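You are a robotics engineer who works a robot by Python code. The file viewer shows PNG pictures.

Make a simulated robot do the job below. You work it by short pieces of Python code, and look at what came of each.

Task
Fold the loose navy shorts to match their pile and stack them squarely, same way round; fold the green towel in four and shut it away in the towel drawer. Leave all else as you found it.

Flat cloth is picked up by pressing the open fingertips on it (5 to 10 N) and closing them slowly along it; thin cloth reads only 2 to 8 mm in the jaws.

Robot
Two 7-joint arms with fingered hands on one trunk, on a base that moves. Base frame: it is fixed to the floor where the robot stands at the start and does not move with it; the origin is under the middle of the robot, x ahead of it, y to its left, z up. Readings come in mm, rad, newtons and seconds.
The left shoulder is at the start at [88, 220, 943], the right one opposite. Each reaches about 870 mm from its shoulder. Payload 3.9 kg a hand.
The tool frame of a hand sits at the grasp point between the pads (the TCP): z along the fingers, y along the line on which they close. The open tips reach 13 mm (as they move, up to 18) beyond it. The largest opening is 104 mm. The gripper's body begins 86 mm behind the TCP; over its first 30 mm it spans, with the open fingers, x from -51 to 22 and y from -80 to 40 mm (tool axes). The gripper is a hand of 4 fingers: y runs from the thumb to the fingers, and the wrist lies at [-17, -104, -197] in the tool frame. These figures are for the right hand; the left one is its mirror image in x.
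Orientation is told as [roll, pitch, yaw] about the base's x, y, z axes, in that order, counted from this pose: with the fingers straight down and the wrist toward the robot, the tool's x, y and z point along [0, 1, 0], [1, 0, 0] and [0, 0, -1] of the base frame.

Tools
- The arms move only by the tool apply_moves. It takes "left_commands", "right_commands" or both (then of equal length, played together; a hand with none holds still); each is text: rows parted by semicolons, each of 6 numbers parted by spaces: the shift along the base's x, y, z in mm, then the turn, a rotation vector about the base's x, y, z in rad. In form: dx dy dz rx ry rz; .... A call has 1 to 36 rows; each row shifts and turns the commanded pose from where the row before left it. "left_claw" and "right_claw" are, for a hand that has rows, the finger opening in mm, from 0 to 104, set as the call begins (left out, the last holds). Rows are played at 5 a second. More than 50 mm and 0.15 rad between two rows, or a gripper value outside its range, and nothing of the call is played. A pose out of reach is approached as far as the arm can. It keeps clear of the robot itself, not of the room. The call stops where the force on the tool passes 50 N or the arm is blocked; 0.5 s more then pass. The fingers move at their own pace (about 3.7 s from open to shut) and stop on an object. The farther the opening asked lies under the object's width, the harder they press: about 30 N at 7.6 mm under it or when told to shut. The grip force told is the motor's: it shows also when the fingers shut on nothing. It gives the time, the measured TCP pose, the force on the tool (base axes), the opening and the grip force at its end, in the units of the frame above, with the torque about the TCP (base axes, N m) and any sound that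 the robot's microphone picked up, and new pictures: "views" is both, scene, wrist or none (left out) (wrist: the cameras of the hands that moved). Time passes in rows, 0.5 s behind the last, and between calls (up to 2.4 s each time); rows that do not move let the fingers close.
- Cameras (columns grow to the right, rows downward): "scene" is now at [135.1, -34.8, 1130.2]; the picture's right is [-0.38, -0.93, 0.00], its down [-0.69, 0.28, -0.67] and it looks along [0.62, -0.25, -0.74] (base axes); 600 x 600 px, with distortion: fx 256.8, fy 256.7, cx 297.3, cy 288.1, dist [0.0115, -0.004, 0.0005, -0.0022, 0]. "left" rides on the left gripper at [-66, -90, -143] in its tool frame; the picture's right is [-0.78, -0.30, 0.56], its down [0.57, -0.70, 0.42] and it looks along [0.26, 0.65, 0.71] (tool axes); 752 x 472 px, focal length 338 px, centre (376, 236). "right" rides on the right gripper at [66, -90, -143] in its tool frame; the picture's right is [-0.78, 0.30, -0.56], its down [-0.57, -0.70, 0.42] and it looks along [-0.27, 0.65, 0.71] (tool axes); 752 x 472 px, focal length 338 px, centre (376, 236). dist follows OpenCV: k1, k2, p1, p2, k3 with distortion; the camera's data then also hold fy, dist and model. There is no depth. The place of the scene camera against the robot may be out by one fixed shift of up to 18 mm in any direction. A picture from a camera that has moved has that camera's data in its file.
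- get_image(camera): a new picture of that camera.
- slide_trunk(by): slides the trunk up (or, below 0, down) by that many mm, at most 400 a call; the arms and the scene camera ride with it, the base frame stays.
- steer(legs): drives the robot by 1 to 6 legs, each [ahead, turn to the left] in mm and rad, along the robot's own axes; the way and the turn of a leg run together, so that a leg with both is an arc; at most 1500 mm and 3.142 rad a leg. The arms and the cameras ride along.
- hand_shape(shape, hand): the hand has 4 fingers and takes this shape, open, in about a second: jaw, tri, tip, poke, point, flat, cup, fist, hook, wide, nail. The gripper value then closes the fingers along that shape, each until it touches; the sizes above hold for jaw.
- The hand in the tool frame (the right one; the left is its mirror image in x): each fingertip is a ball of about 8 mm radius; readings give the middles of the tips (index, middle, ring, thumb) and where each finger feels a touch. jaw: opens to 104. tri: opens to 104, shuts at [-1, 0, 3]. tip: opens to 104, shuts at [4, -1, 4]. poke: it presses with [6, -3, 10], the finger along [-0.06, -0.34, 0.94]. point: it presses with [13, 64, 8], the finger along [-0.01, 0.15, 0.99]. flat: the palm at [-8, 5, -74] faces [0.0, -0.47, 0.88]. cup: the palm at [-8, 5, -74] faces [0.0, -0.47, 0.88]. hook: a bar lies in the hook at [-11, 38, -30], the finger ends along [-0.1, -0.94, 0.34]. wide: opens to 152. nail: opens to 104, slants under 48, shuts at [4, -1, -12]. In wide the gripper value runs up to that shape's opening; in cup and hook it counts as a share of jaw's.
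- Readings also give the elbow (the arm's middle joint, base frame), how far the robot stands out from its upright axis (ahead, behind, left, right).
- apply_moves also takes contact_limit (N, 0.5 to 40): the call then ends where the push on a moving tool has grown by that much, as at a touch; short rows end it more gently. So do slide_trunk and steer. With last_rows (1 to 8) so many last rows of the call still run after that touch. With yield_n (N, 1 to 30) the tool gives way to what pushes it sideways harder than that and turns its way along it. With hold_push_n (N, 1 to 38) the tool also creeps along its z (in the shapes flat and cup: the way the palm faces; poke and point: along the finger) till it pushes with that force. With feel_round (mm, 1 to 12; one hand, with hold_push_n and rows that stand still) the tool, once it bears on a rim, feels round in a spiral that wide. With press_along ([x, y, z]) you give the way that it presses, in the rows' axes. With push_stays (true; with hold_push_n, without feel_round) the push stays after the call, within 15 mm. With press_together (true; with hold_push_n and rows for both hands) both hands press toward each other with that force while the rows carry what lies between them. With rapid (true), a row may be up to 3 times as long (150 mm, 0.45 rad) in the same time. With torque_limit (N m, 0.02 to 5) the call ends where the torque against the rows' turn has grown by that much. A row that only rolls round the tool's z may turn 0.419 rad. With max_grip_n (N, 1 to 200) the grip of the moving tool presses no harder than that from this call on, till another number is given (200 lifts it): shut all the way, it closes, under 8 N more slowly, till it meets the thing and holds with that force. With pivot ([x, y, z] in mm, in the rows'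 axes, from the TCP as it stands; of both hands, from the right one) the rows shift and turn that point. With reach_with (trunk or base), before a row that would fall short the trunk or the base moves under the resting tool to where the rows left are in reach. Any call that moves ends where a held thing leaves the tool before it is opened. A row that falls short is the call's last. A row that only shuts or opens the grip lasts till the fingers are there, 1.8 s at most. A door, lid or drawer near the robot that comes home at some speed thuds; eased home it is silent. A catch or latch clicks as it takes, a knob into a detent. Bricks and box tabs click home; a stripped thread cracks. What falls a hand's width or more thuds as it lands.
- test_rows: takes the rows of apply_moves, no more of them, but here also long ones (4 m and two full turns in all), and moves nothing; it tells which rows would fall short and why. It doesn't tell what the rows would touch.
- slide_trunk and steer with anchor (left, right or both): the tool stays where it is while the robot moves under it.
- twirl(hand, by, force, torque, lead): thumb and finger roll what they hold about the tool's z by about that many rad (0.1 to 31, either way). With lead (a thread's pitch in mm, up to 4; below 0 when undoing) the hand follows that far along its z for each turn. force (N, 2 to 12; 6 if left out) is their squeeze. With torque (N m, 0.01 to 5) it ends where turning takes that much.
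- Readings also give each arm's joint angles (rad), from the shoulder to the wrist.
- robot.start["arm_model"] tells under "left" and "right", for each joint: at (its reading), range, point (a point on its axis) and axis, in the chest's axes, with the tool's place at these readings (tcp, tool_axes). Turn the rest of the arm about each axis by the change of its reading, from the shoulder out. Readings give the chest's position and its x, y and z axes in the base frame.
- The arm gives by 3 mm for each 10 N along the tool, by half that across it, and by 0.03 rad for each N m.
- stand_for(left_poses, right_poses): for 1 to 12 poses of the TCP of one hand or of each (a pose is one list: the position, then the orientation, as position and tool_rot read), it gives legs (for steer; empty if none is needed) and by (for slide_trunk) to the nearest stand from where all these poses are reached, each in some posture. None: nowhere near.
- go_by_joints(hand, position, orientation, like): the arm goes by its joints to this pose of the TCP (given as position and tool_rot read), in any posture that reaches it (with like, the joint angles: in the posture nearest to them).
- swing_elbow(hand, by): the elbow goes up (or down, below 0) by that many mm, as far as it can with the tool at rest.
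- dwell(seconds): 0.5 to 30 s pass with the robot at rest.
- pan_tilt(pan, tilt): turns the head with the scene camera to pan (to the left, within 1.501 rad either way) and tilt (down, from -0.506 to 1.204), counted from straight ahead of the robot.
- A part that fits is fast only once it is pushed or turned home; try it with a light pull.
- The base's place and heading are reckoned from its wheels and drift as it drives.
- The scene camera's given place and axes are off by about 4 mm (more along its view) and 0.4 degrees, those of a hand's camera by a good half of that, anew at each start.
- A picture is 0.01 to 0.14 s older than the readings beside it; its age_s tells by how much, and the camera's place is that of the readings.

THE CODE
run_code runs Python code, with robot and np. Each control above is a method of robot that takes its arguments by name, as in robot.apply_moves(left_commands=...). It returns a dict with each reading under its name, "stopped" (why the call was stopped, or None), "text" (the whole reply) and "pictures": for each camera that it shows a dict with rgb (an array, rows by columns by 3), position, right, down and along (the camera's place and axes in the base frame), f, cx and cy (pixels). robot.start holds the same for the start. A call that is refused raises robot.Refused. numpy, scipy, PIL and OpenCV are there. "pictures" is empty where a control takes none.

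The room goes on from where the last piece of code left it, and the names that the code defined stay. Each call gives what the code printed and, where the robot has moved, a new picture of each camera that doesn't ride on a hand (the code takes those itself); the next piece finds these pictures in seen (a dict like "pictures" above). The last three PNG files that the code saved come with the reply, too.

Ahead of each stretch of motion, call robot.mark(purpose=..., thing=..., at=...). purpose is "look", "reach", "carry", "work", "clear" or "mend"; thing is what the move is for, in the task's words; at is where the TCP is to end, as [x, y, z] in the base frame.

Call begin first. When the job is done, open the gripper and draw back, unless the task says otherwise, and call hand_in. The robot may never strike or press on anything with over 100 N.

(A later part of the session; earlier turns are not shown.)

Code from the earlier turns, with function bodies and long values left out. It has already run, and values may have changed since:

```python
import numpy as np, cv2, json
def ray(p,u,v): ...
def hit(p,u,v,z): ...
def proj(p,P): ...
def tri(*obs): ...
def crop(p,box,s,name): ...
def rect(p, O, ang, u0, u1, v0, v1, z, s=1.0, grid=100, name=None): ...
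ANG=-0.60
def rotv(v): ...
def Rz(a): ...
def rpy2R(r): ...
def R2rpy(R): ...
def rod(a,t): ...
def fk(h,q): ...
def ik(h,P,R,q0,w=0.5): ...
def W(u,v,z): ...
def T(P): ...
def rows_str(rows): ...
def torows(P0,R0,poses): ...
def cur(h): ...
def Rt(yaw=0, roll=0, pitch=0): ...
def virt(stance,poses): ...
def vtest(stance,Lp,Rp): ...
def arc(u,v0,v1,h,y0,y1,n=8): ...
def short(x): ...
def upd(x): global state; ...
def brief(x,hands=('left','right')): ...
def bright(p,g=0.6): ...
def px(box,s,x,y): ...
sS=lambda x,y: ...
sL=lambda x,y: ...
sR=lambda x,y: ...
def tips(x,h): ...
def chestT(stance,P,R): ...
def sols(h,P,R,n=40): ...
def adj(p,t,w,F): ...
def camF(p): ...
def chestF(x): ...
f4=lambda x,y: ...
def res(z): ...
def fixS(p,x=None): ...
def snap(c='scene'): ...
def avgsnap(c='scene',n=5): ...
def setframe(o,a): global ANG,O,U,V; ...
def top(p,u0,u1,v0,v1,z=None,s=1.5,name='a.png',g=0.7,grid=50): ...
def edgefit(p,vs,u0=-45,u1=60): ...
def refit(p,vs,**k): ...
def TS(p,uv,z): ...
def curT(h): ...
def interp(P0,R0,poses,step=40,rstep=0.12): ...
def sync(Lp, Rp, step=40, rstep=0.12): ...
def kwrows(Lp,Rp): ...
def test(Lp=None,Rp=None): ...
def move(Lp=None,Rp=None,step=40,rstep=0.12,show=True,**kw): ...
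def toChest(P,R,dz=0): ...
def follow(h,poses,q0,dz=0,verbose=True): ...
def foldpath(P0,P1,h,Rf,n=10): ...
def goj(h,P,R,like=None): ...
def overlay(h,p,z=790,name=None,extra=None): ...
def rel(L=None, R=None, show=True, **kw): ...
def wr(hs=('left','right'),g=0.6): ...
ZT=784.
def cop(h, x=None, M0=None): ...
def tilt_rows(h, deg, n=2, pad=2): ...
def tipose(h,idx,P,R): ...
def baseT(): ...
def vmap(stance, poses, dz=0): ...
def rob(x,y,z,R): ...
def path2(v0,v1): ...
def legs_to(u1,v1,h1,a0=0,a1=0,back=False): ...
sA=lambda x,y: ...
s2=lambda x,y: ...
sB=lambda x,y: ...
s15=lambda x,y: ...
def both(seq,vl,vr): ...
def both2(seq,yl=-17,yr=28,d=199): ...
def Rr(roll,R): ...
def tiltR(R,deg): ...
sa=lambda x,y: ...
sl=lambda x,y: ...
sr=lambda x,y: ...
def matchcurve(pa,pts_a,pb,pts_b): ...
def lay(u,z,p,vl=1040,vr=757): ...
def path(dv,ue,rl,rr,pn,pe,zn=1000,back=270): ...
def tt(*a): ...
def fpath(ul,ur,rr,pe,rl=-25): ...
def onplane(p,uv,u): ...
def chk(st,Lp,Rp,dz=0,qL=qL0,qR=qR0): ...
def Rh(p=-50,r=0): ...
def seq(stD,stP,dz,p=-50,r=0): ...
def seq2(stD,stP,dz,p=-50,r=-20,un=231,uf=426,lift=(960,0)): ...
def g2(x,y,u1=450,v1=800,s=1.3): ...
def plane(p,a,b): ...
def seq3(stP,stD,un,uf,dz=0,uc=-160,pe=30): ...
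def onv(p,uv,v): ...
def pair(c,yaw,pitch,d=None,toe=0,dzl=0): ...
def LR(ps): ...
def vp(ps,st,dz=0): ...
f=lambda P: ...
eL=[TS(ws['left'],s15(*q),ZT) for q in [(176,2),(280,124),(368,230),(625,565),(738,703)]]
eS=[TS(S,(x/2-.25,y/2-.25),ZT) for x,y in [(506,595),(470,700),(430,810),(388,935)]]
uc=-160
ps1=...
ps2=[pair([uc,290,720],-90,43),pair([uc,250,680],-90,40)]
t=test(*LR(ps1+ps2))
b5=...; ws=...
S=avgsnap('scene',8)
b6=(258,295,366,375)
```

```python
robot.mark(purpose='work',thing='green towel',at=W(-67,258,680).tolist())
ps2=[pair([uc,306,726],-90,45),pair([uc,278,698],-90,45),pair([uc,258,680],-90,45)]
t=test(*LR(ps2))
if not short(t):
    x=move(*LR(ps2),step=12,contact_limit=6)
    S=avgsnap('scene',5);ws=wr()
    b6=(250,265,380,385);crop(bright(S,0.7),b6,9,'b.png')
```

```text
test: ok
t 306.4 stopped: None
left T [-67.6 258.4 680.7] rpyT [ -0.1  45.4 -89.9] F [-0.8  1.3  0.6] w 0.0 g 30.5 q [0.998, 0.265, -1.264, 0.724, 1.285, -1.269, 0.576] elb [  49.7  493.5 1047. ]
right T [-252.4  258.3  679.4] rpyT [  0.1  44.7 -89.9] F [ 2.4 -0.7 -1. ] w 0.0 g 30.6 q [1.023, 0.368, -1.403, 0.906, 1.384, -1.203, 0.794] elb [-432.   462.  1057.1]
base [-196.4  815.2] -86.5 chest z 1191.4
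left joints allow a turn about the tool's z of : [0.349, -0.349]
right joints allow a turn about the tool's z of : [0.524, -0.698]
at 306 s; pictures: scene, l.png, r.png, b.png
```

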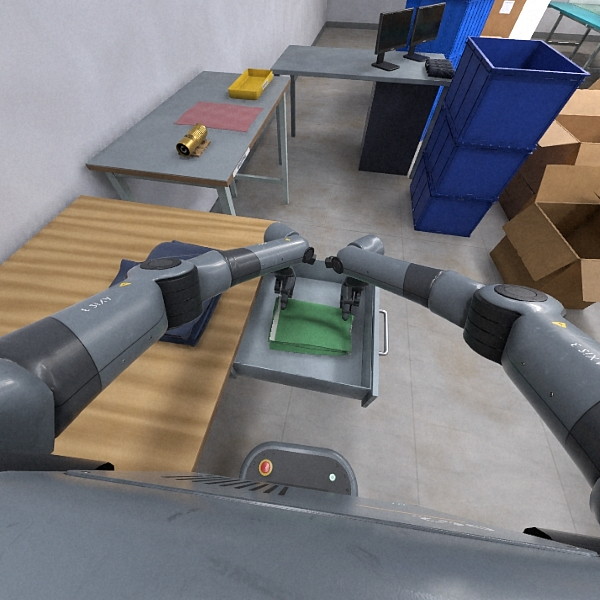

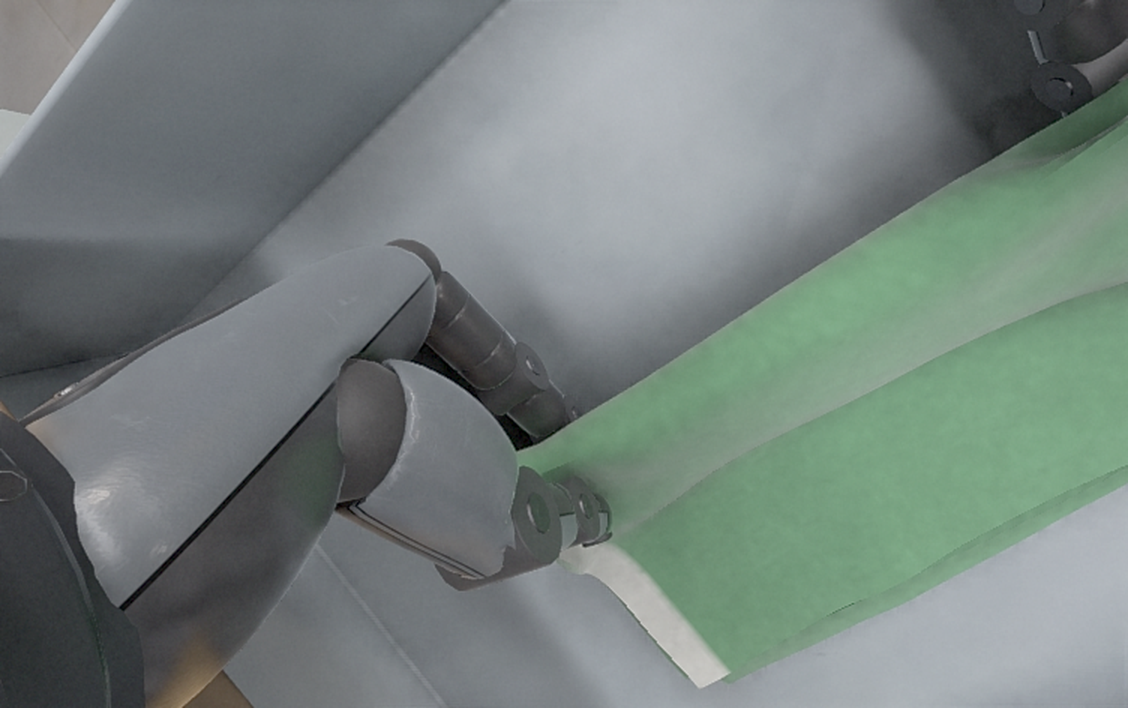

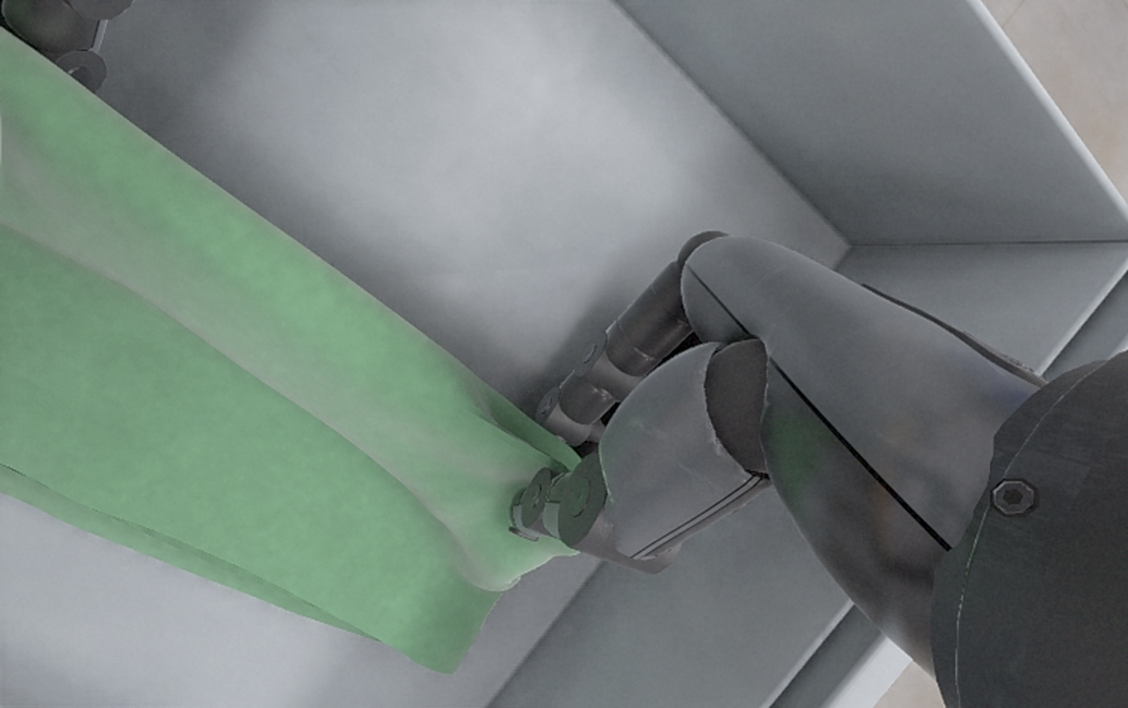

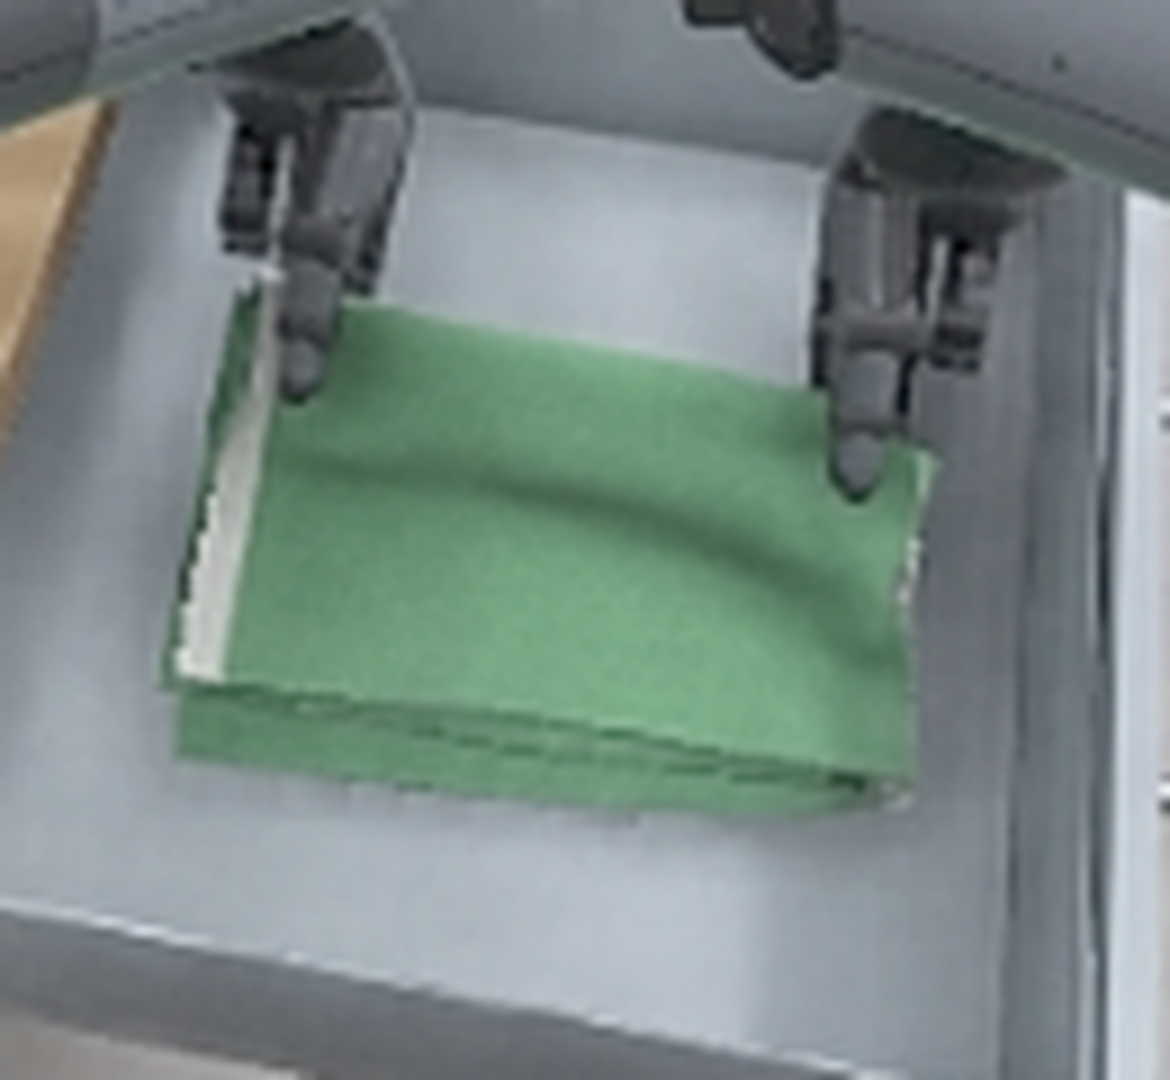

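```python
print('A corner L',tt((S,*px(b6,9,181,677)),(ws['left'],*s15(700,688))))
print('A band',tt((S,*px(b6,9,222,680)),(ws['left'],*s15(730,672))))
print('A corner R',tt((S,*px(b6,9,912,778)),(ws['right'],*s15(452,672))))
print('B edge scene',[TS(S,px(b6,9,*q),650).round(0) for q in [(178,757),(400,790),(600,815),(790,820),(910,805)]])
print('A edge scene',[TS(S,px(b6,9,*q),664).round(0) for q in [(181,677),(400,700),(600,725),(790,765),(910,778)]])
print('B edge wrist',[TS(ws['left'],s15(*q),650).round(0) for q in [(730,685),(900,602),(1120,490)]],[TS(ws['right'],s15(*q),650).round(0) for q in [(5,494),(200,577),(370,640)]])
print('A edge wrist',[TS(ws['left'],s15(*q),664).round(0) for q in [(700,688),(900,585),(1120,470)]],[TS(ws['right'],s15(*q),664).round(0) for q in [(5,466),(200,552),(370,636),(452,672)]])
print('crease',[TS(ws['left'],s15(*q),700).round(0) for q in [(600,405),(800,278),(1000,153)]],[TS(ws['right'],s15(*q),700).round(0) for q in [(100,100),(300,243),(500,392)]])
print(tt((S,*px(b6,9,600,348)),(ws['left'],*s15(830,258))))
```

```text
A corner L (array([-48.3, 374. , 661.7]), [np.float64(4.801343325431299), np.float64(4.8013433254312705)])
A band (array([-62.4, 373.1, 661.7]), [np.float64(4.108269661514376), np.float64(4.108269661514389)])
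A corner R (array([-287.9,  366.8,  654.6]), [np.float64(3.7989222104260008), np.float64(3.79892221042608)])
B edge scene [array([-57., 398., 650.]), array([-130.,  396.,  650.]), array([-194.,  393.,  650.]), array([-254.,  384.,  650.]), array([-292.,  373.,  650.])]
A edge scene [array([-53., 377., 664.]), array([-125.,  372.,  664.]), array([-190.,  369.,  664.]), array([-252.,  372.,  664.]), array([-290.,  369.,  664.])]
B edge wrist [array([-50., 388., 650.]), array([-128.,  387.,  650.]), array([-211.,  383.,  650.])] [array([-111.,  383.,  650.]), array([-179.,  380.,  650.]), array([-248.,  374.,  650.])]
A edge wrist [array([-44., 372., 664.]), array([-132.,  369.,  664.]), array([-208.,  365.,  664.])] [array([-112.,  363.,  664.]), array([-174.,  361.,  664.]), array([-242.,  361.,  664.]), array([-279.,  360.,  664.])]
crease [array([-93., 246., 700.]), array([-158.,  248.,  700.]), array([-211.,  250.,  700.])] [array([-100.,  245.,  700.]), array([-152.,  246.,  700.]), array([-218.,  248.,  700.])]
(array([-169.9,  248.5,  696.4]), [np.float64(1.975476346997239), np.float64(1.975476346997184)])
at 306 s; pictures: none, as the robot has not moved
```

```python
def pair2(c,pl,pr,dzl=0):
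    a=pair(c,-90,pl,dzl=dzl)[0];b=pair(c,-90,pr)[1];return a,b
up=[pair2([uc,298,720],38,42),pair2([uc,338,754],25,36),pair2([uc,368,774],12,30)]
dn=[pair2([uc,338,758],15,32),pair2([uc,306,733],24,36),pair2([uc,276,702],36,42),pair2([uc,252,680],45,45)]
t=test(*LR(up+dn))
if not short(t):
    robot.mark(purpose='mend',thing='green towel',at=W(-67,252,680).tolist())
    x=move(*LR(up),step=16,rstep=0.09)
    S=avgsnap('scene',5);ws=wr()
    b6=(250,275,380,395);crop(bright(S,0.7),b6,9,'b.png')
```

```text
test: ok
t 308.9 stopped: None
left T [-67.6 368.8 774.1] rpyT [ -0.1  11.8 -89.6] F [-2.7  0.3  0.2] w 0.0 g 29.5 q [0.656, 0.976, -1.318, 2.131, 0.419, -1.23, 1.414] elb [ 245.1  602.2 1061.9]
right T [-253.   368.3  775. ] rpyT [  0.2  29.8 -89.8] F [ 3.2 -0.7 -0.9] w 0.0 g 30.2 q [0.953, 0.911, -1.449, 2.014, 0.946, -1.253, 1.459] elb [-578.1  495.4 1103.7]
base [-196.4  815.2] -86.4 chest z 1191.0
left joints allow a turn about the tool's z of : [4.014, -0.873]
right joints allow a turn about the tool's z of : [2.443, -2.967]
at 310 s; pictures: scene, l.png, r.png, b.png
```

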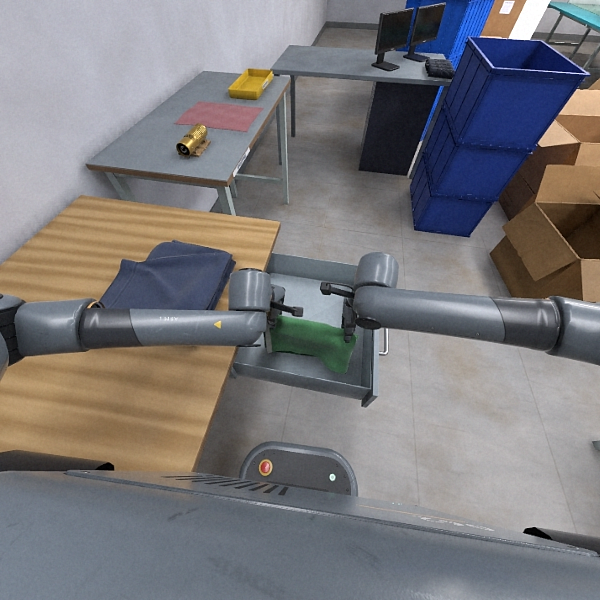

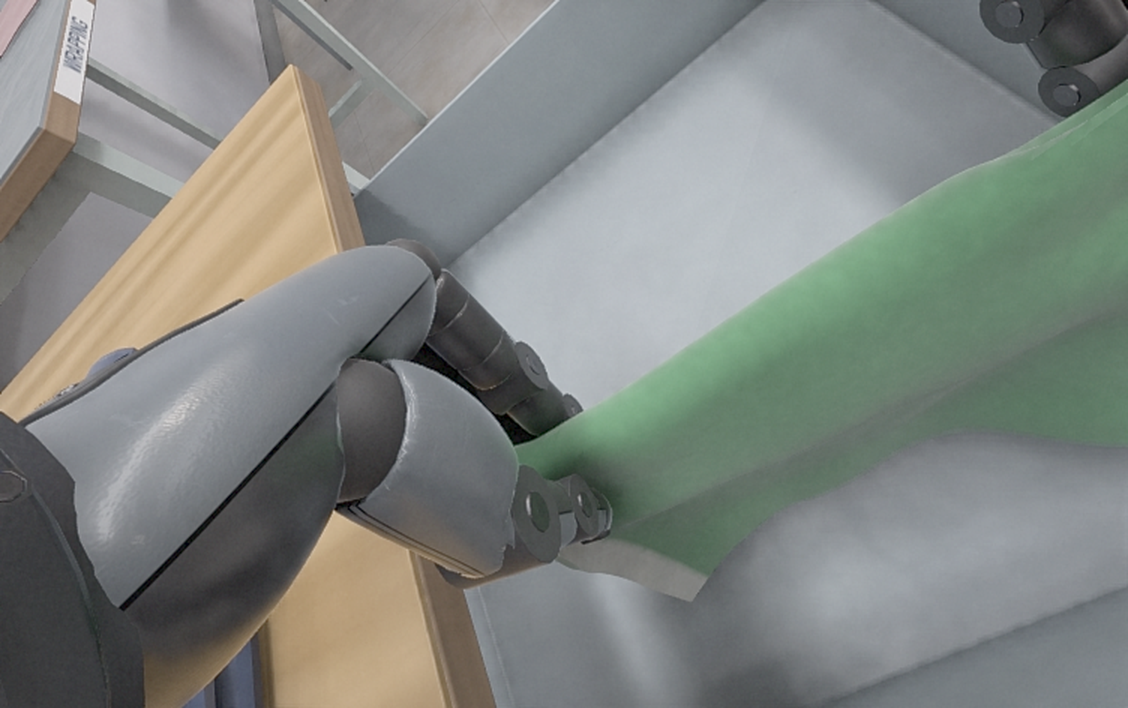

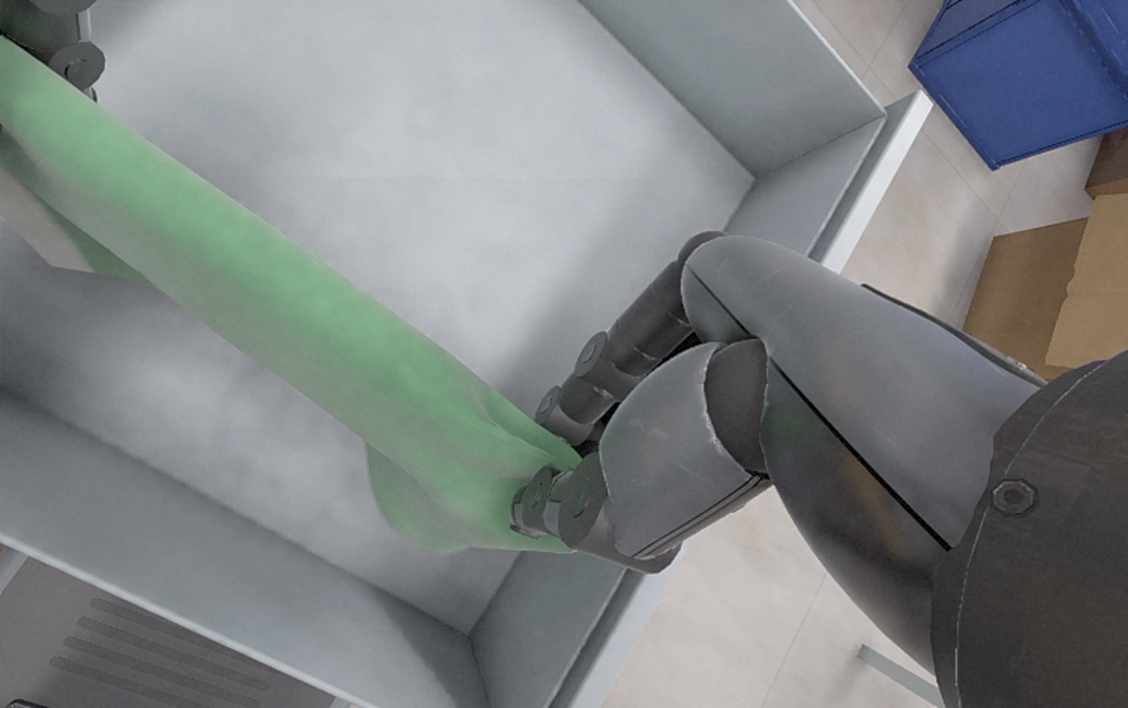

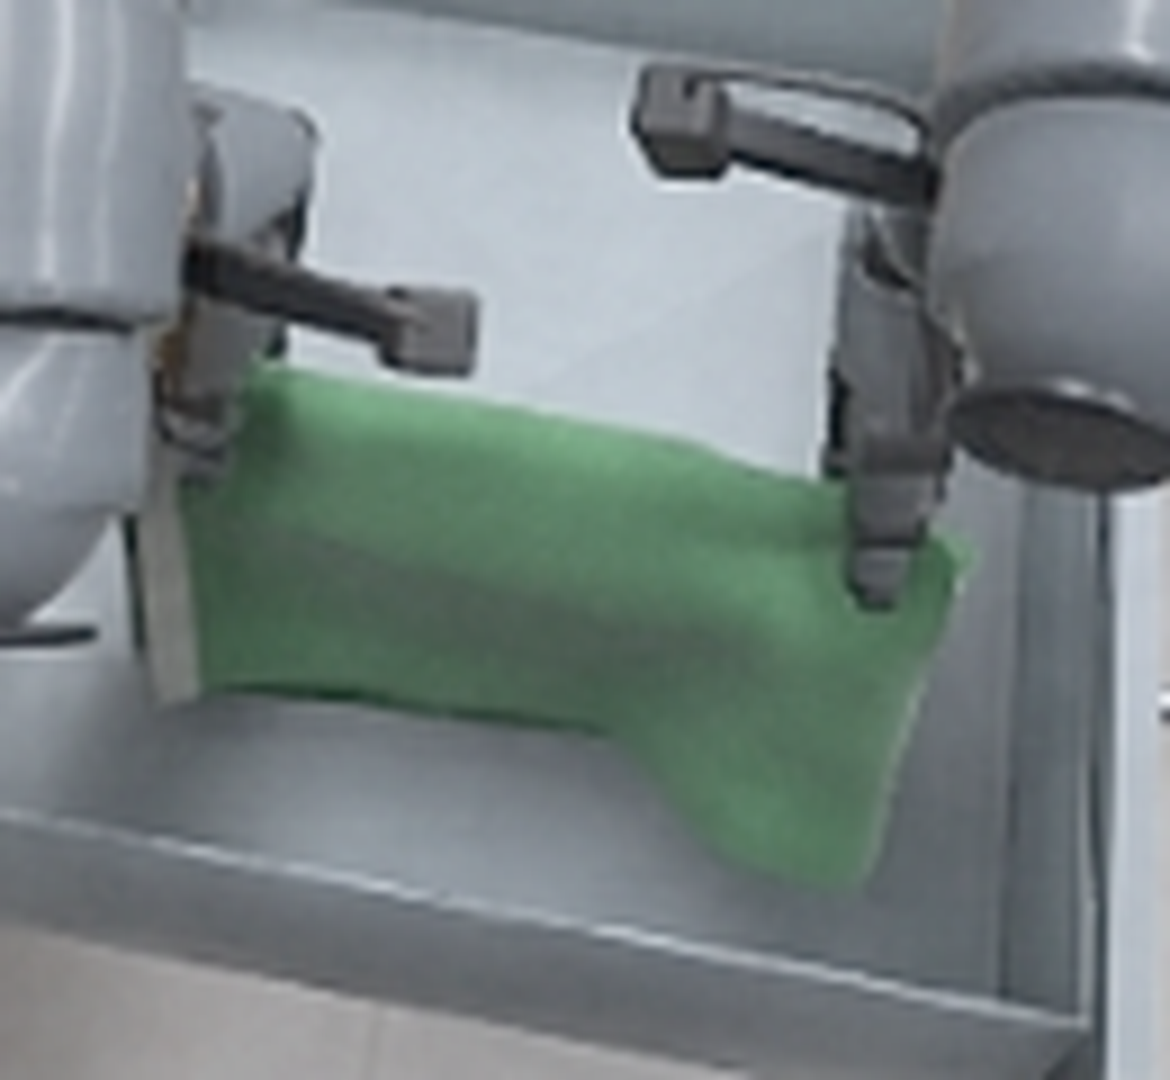

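```python
print('A corner',tt((ws['left'],*s15(692,602)),(ws['right'],*s15(50,266))),tt((ws['left'],*s15(692,602)),(S,*px(b6,9,162,703))))
print('A band',tt((ws['left'],*s15(708,576)),(ws['right'],*s15(95,272))))
print('A mid',tt((ws['left'],*s15(960,433)),(S,*px(b6,9,590,728))))
for z in(655,665): print(z,'A edge L cam',[TS(ws['left'],s15(*q),z).round(0) for q in [(740,542),(800,503),(870,468),(960,433),(1120,446)]],'scene',[TS(S,px(b6,9,*q),z).round(0) for q in [(230,686),(330,686),(450,708),(590,728)]])
print('B edge',[TS(S,px(b6,9,*q),649).round(0) for q in [(230,692),(330,702),(450,720),(590,738)]])
```

```text
A corner (array([-36.5, 423.9, 632.8]), [np.float64(2.005690190520871), np.float64(2.0056901905208626)]) (array([-60.1, 426.4, 694.7]), [np.float64(2.3847183372183847), np.float64(2.384718337218447)])
A band (array([-50.5, 416.2, 629.6]), [np.float64(2.1815812164567943), np.float64(2.181581216456794)])
A mid (array([-186.8,  414.4,  692.9]), [np.float64(4.531315627966055), np.float64(4.531315627966331)])
655 A edge L cam [array([-82., 412., 655.]), array([-117.,  409.,  655.]), array([-152.,  410.,  655.]), array([-190.,  415.,  655.]), array([-230.,  445.,  655.])] scene [array([-75., 404., 655.]), array([-107.,  398.,  655.]), array([-146.,  399.,  655.]), array([-191.,  397.,  655.])]
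665 A edge L cam [array([-84., 412., 665.]), array([-117.,  410.,  665.]), array([-151.,  411.,  665.]), array([-188.,  415.,  665.]), array([-226.,  445.,  665.])] scene [array([-77., 407., 665.]), array([-108.,  402.,  665.]), array([-147.,  402.,  665.]), array([-191.,  401.,  665.])]
B edge [array([-75., 403., 649.]), array([-107.,  401.,  649.]), array([-146.,  400.,  649.]), array([-192.,  398.,  649.])]
at 310 s; pictures: none, as the robot has not moved
```

```python
dn=[pair2([uc,365,763],12,30),pair2([uc,344,744],16,32),pair2([uc,312,720],26,36),pair2([uc,282,696],37,41),pair2([uc,256,679],45,45)]
t=test(*LR(dn))
if not short(t):
    robot.mark(purpose='work',thing='green towel',at=W(-67,256,679).tolist())
    x=move(*LR(dn[:3]),step=13,rstep=0.07,show=False)
    x=move(*LR(dn[3:]),step=12,rstep=0.07,contact_limit=6)
    S=avgsnap('scene',5);ws=wr()
    b6=(250,265,380,385);crop(bright(S,0.7),b6,9,'b.png')
```

```text
test: ok
t 316.8 stopped: None
left T [-67.6 256.  679.2] rpyT [ -0.1  45.  -89.9] F [-0.7  1.4  0.5] w 0.0 g 30.0 q [1.009, 0.253, -1.278, 0.698, 1.299, -1.258, 0.565] elb [  45.2  492.5 1048. ]
right T [-252.5  255.8  678.1] rpyT [  0.1  45.1 -89.9] F [ 2.3 -0.6 -1.1] w 0.0 g 30.0 q [1.026, 0.34, -1.395, 0.85, 1.396, -1.21, 0.763] elb [-423.1  462.2 1056.1]
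base [-196.4  815.2] -86.5 chest z 1190.9
left joints allow a turn about the tool's z of : [0.349, -0.349]
right joints allow a turn about the tool's z of : [0.349, -0.524]
at 317 s; pictures: scene, l.png, r.png, b.png
```

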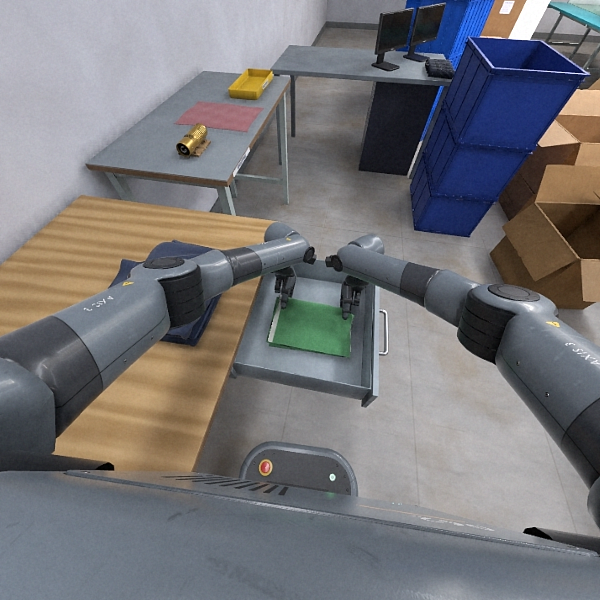

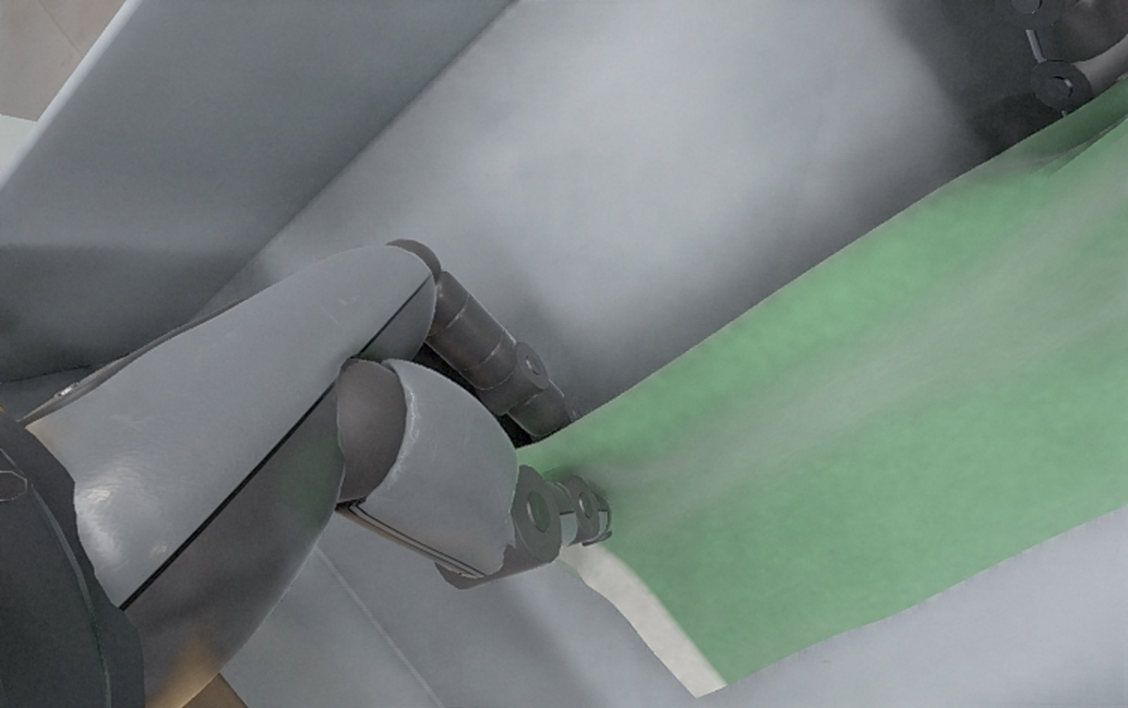

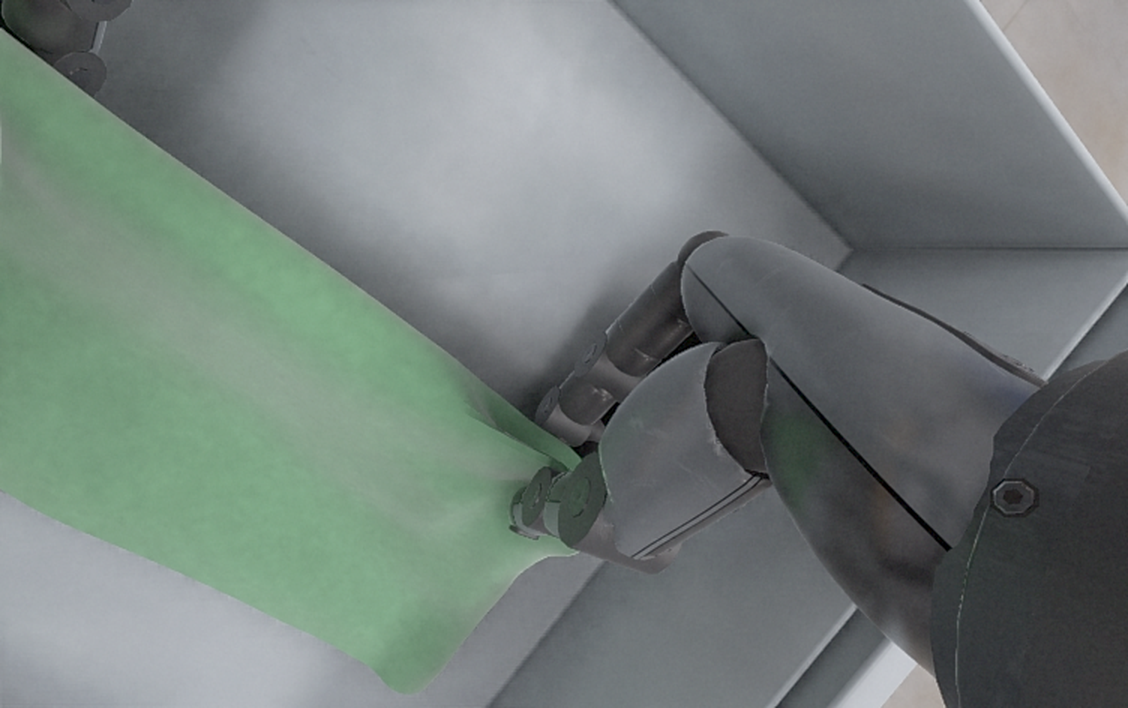

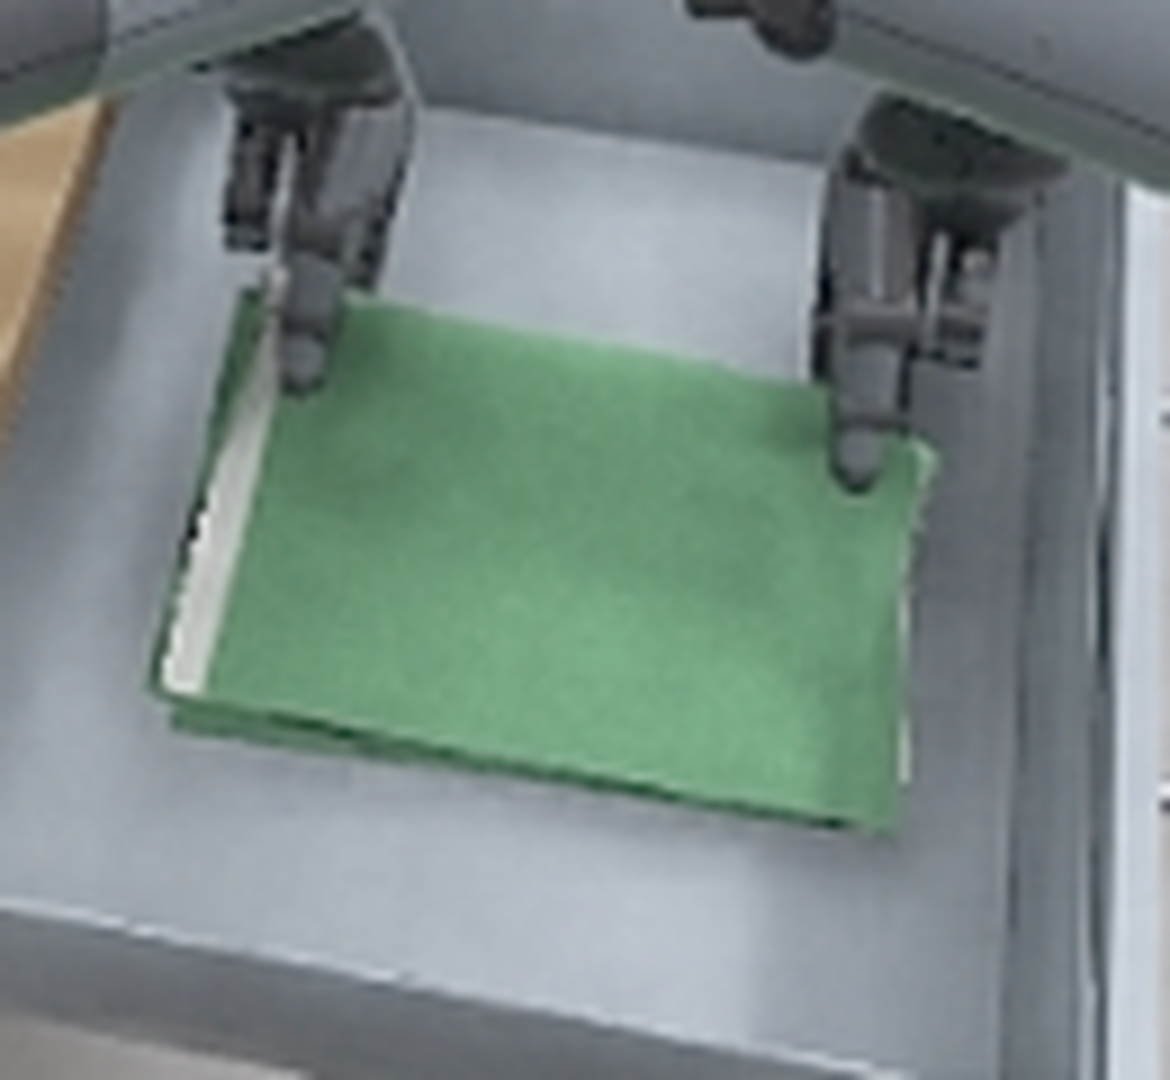

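```python
robot.mark(purpose='clear',thing='green towel',at=W(-67,245,830).tolist())
a=[[0,-1,1],[0,-2,2],[0,-3,2],[0,-4,2],[0,-4,2],[0,-4,3],[0,-4,3],[0,-3,4],[0,-2,5]]
b=[[0,0,12],[0,2,22],[0,6,30],[0,10,34],[0,12,30]]
k={h+'_commands':rows_str([np.r_[Rz(ANG)@np.array(r,float),0,0,0] for r in a+b]) for h in('left','right')}
t=robot.test_rows(**k);print(short(t))
if not short(t):
    x=rel(a,a,left_claw=38,right_claw=38,contact_limit=7)
    S=avgsnap('scene',3);ws=wr()
    crop(bright(S,0.7),b6,9,'b.png')
```

```text
{'left': 'row 7 (row 7: the arm is stretched; short by 7.0 mm and 0.0 rad; another posture of the arm reaches the last pose; with reach_with the robot looks for a place from which the rows are in reach)'}
at 317 s; pictures: scene
```

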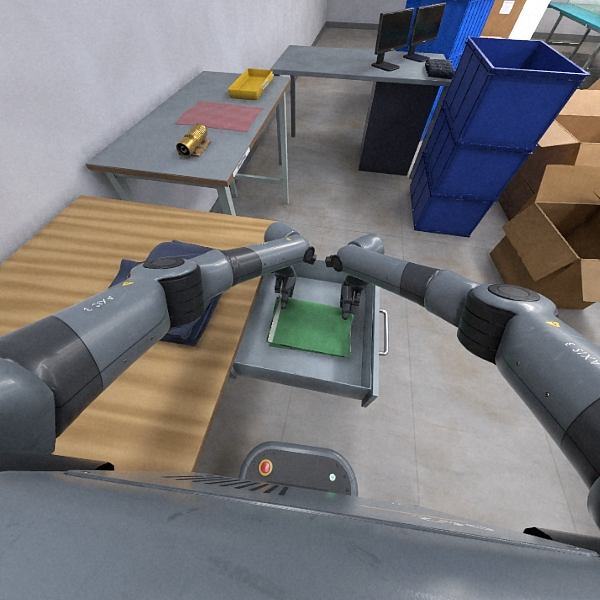

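```python
a2=[r+[-0.016,0,0] for r in a]
mk=lambda rows:rows_str([np.r_[Rz(ANG)@np.array(r[:3],float),Rz(ANG)@np.array(r[3:6] if len(r)>3 else [0,0,0],float)] for r in rows])
t=robot.test_rows(left_commands=mk(a2+b),right_commands=mk(a2+b));print(short(t))
if not short(t):
    robot.mark(purpose='clear',thing='green towel',at=W(-67,259,830).tolist())
    x=rel(a2,a2,left_claw=38,right_claw=38,contact_limit=7)
    S=avgsnap('scene',3);ws=wr()
    crop(bright(S,0.7),b6,9,'b.png')
```

```text
{}
t 319.0 stopped: None
left T [-67.  229.2 703.8] rpyT [ -0.2  37.1 -90.1] F [1.  1.  0.3] w 39.8 g 0.1 q [1.021, 0.387, -1.309, 0.929, 1.236, -1.187, 0.696] elb [  82.   490.8 1061. ]
right T [-252.7  228.8  702.7] rpyT [  0.3  37.1 -89.6] F [ 0.2 -1.  -0.9] w 38.8 g 0.0 q [1.058, 0.454, -1.429, 1.04, 1.312, -1.134, 0.887] elb [-452.   455.2 1072.8]
base [-196.4  815.2] -86.5 chest z 1191.1
left joints allow a turn about the tool's z of : [0.524, -0.524]
right joints allow a turn about the tool's z of : [0.524, -0.873]
at 319 s; pictures: scene, l.png, r.png, b.png
```

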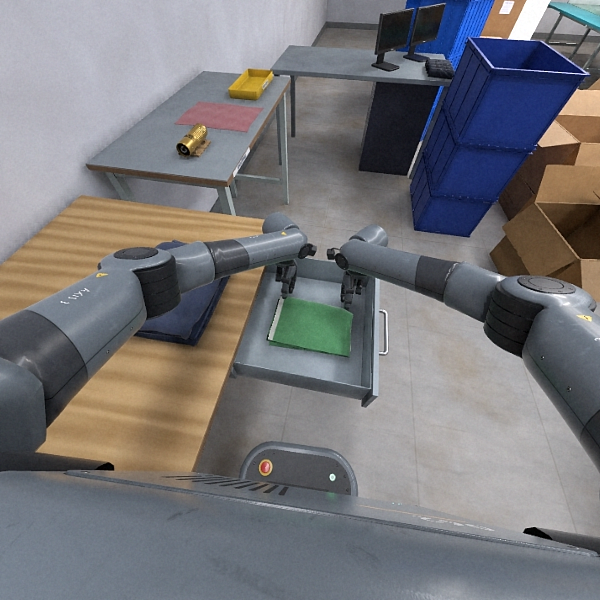

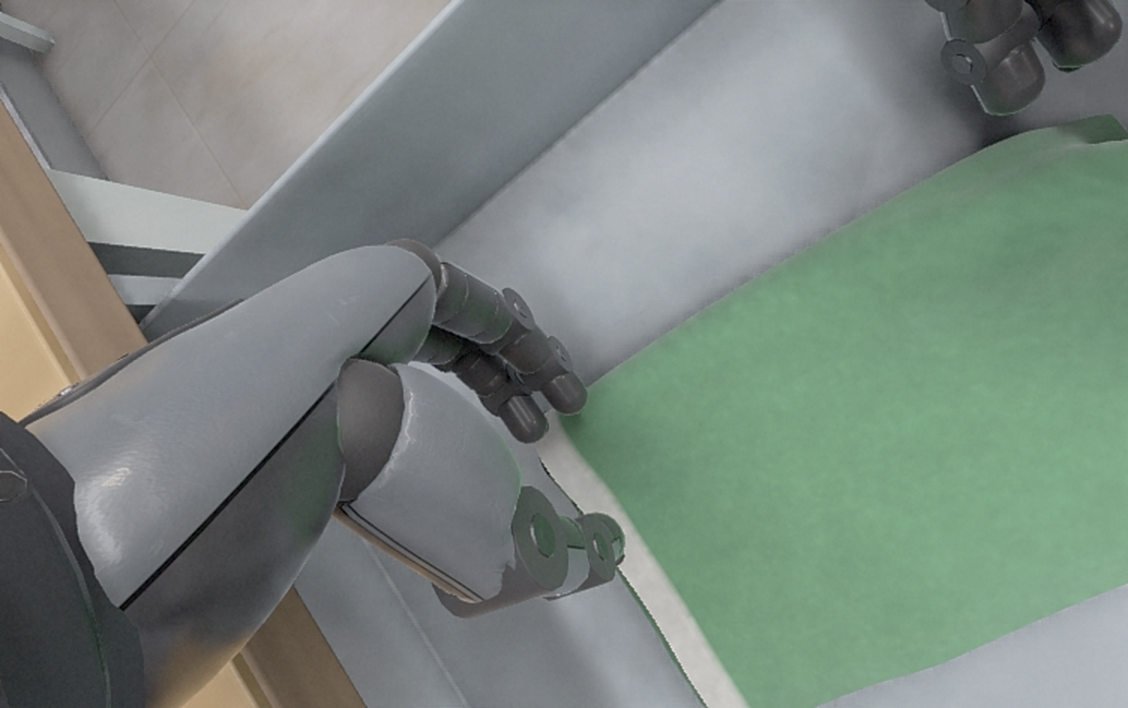

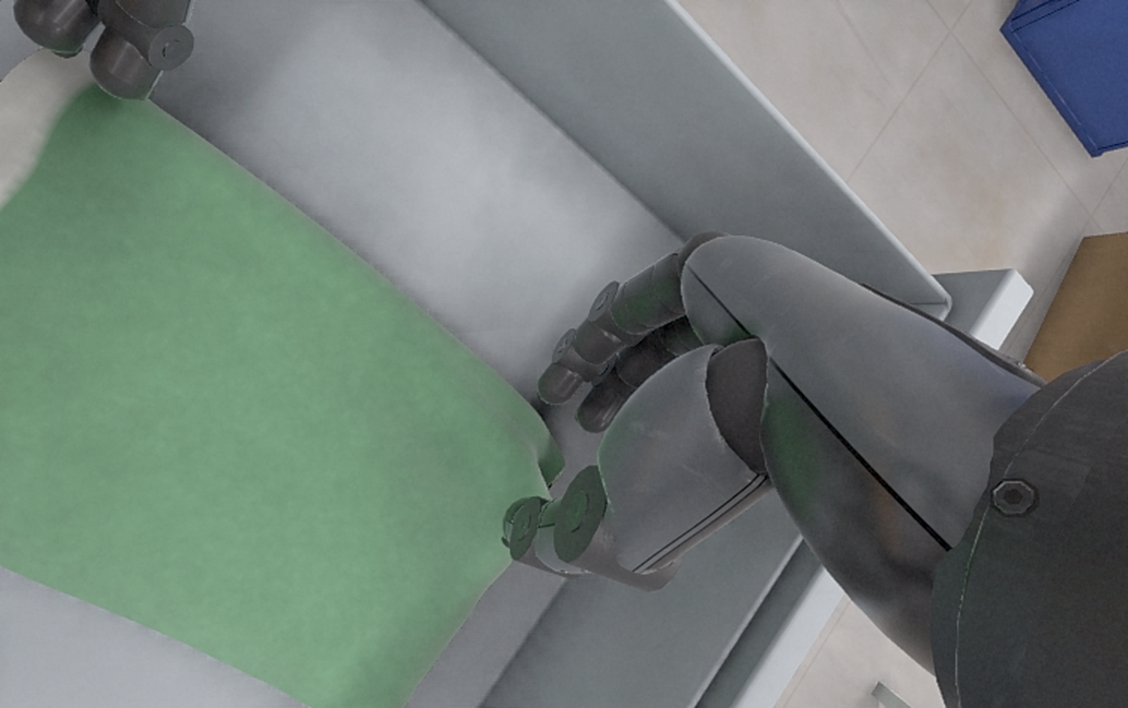

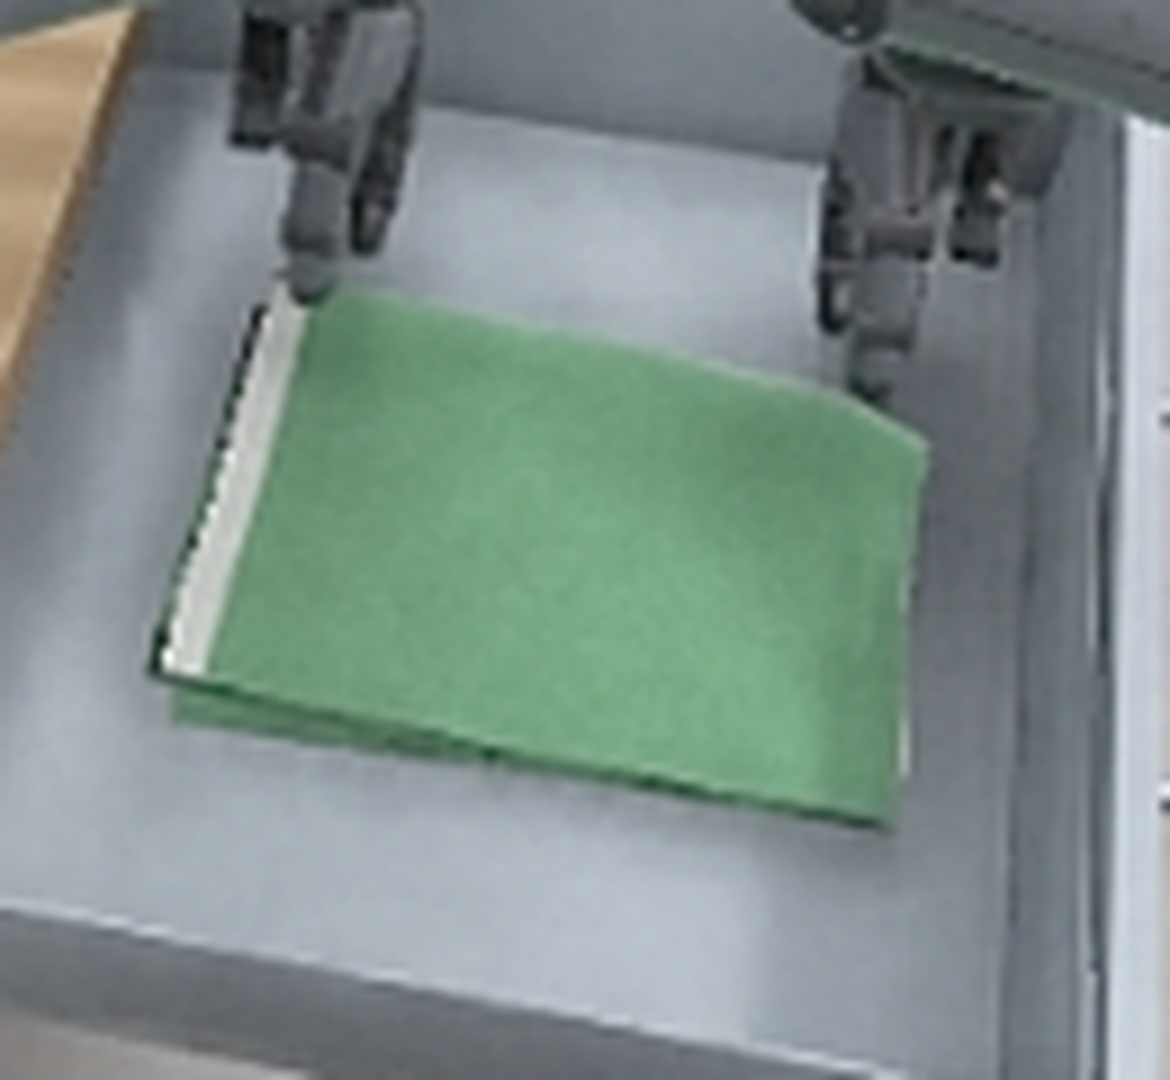

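```python
H2=Rt(0,0,-65)@rotv([0,np.radians(-18),0])
PL,RL=curT('left');PR,RR_=curT('right')
Lp=[(PL+[0,0,40],RL),(PL+[0,30,125],Rt(-90,30)),(np.array([-20,330,920.]),Rt(-100,10))]
Rp=[(PR+[0,0,40],RR_),(PR+[-10,30,125],Rt(-85,25)),(np.array([-370,320,850.]),Rt(-45,0,-20))]
R2=[(np.array([-400,340,770.]),H2),(np.array([-375,340,733.]),H2),(np.array([-200,340,733.]),H2),(np.array([-5,340,733.]),H2)]
t=test(Lp+[Lp[-1]]*4,Rp+R2)
if not short(t):
    robot.mark(purpose='clear',thing='green towel',at=W(-370,320,850).tolist())
    x=move(Lp,Rp,step=35,rstep=0.13)
    S=avgsnap('scene',6);ws=wr()
    crop(bright(S,0.7),b6,9,'b.png')
```

```text
test: ok
t 322.3 stopped: None
left T [-20.7 329.8 918.9] rpyT [  -1.6    9.6 -100.1] F [ 0.1 -0.1  0.2] w 39.8 g 0.1 q [0.85, 1.304, -1.091, 2.321, 0.894, -1.152, 1.094] elb [ 288.   613.7 1163. ]
right T [-370.3  320.1  850.8] rpyT [ 14.6 -14.1 -47. ] F [ 0.1 -0.2  0.4] w 38.8 g 0.1 q [1.353, 1.562, -2.075, 2.162, 1.18, 0.134, 0.393] elb [-669.5  588.7 1247.9]
base [-196.4  815.2] -86.4 chest z 1190.2
left joints allow a turn about the tool's z of : [3.84, -1.92]
right joints allow a turn about the tool's z of : [0.0, -6.283]
at 322 s; pictures: scene, l.png, r.png, b.png
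```

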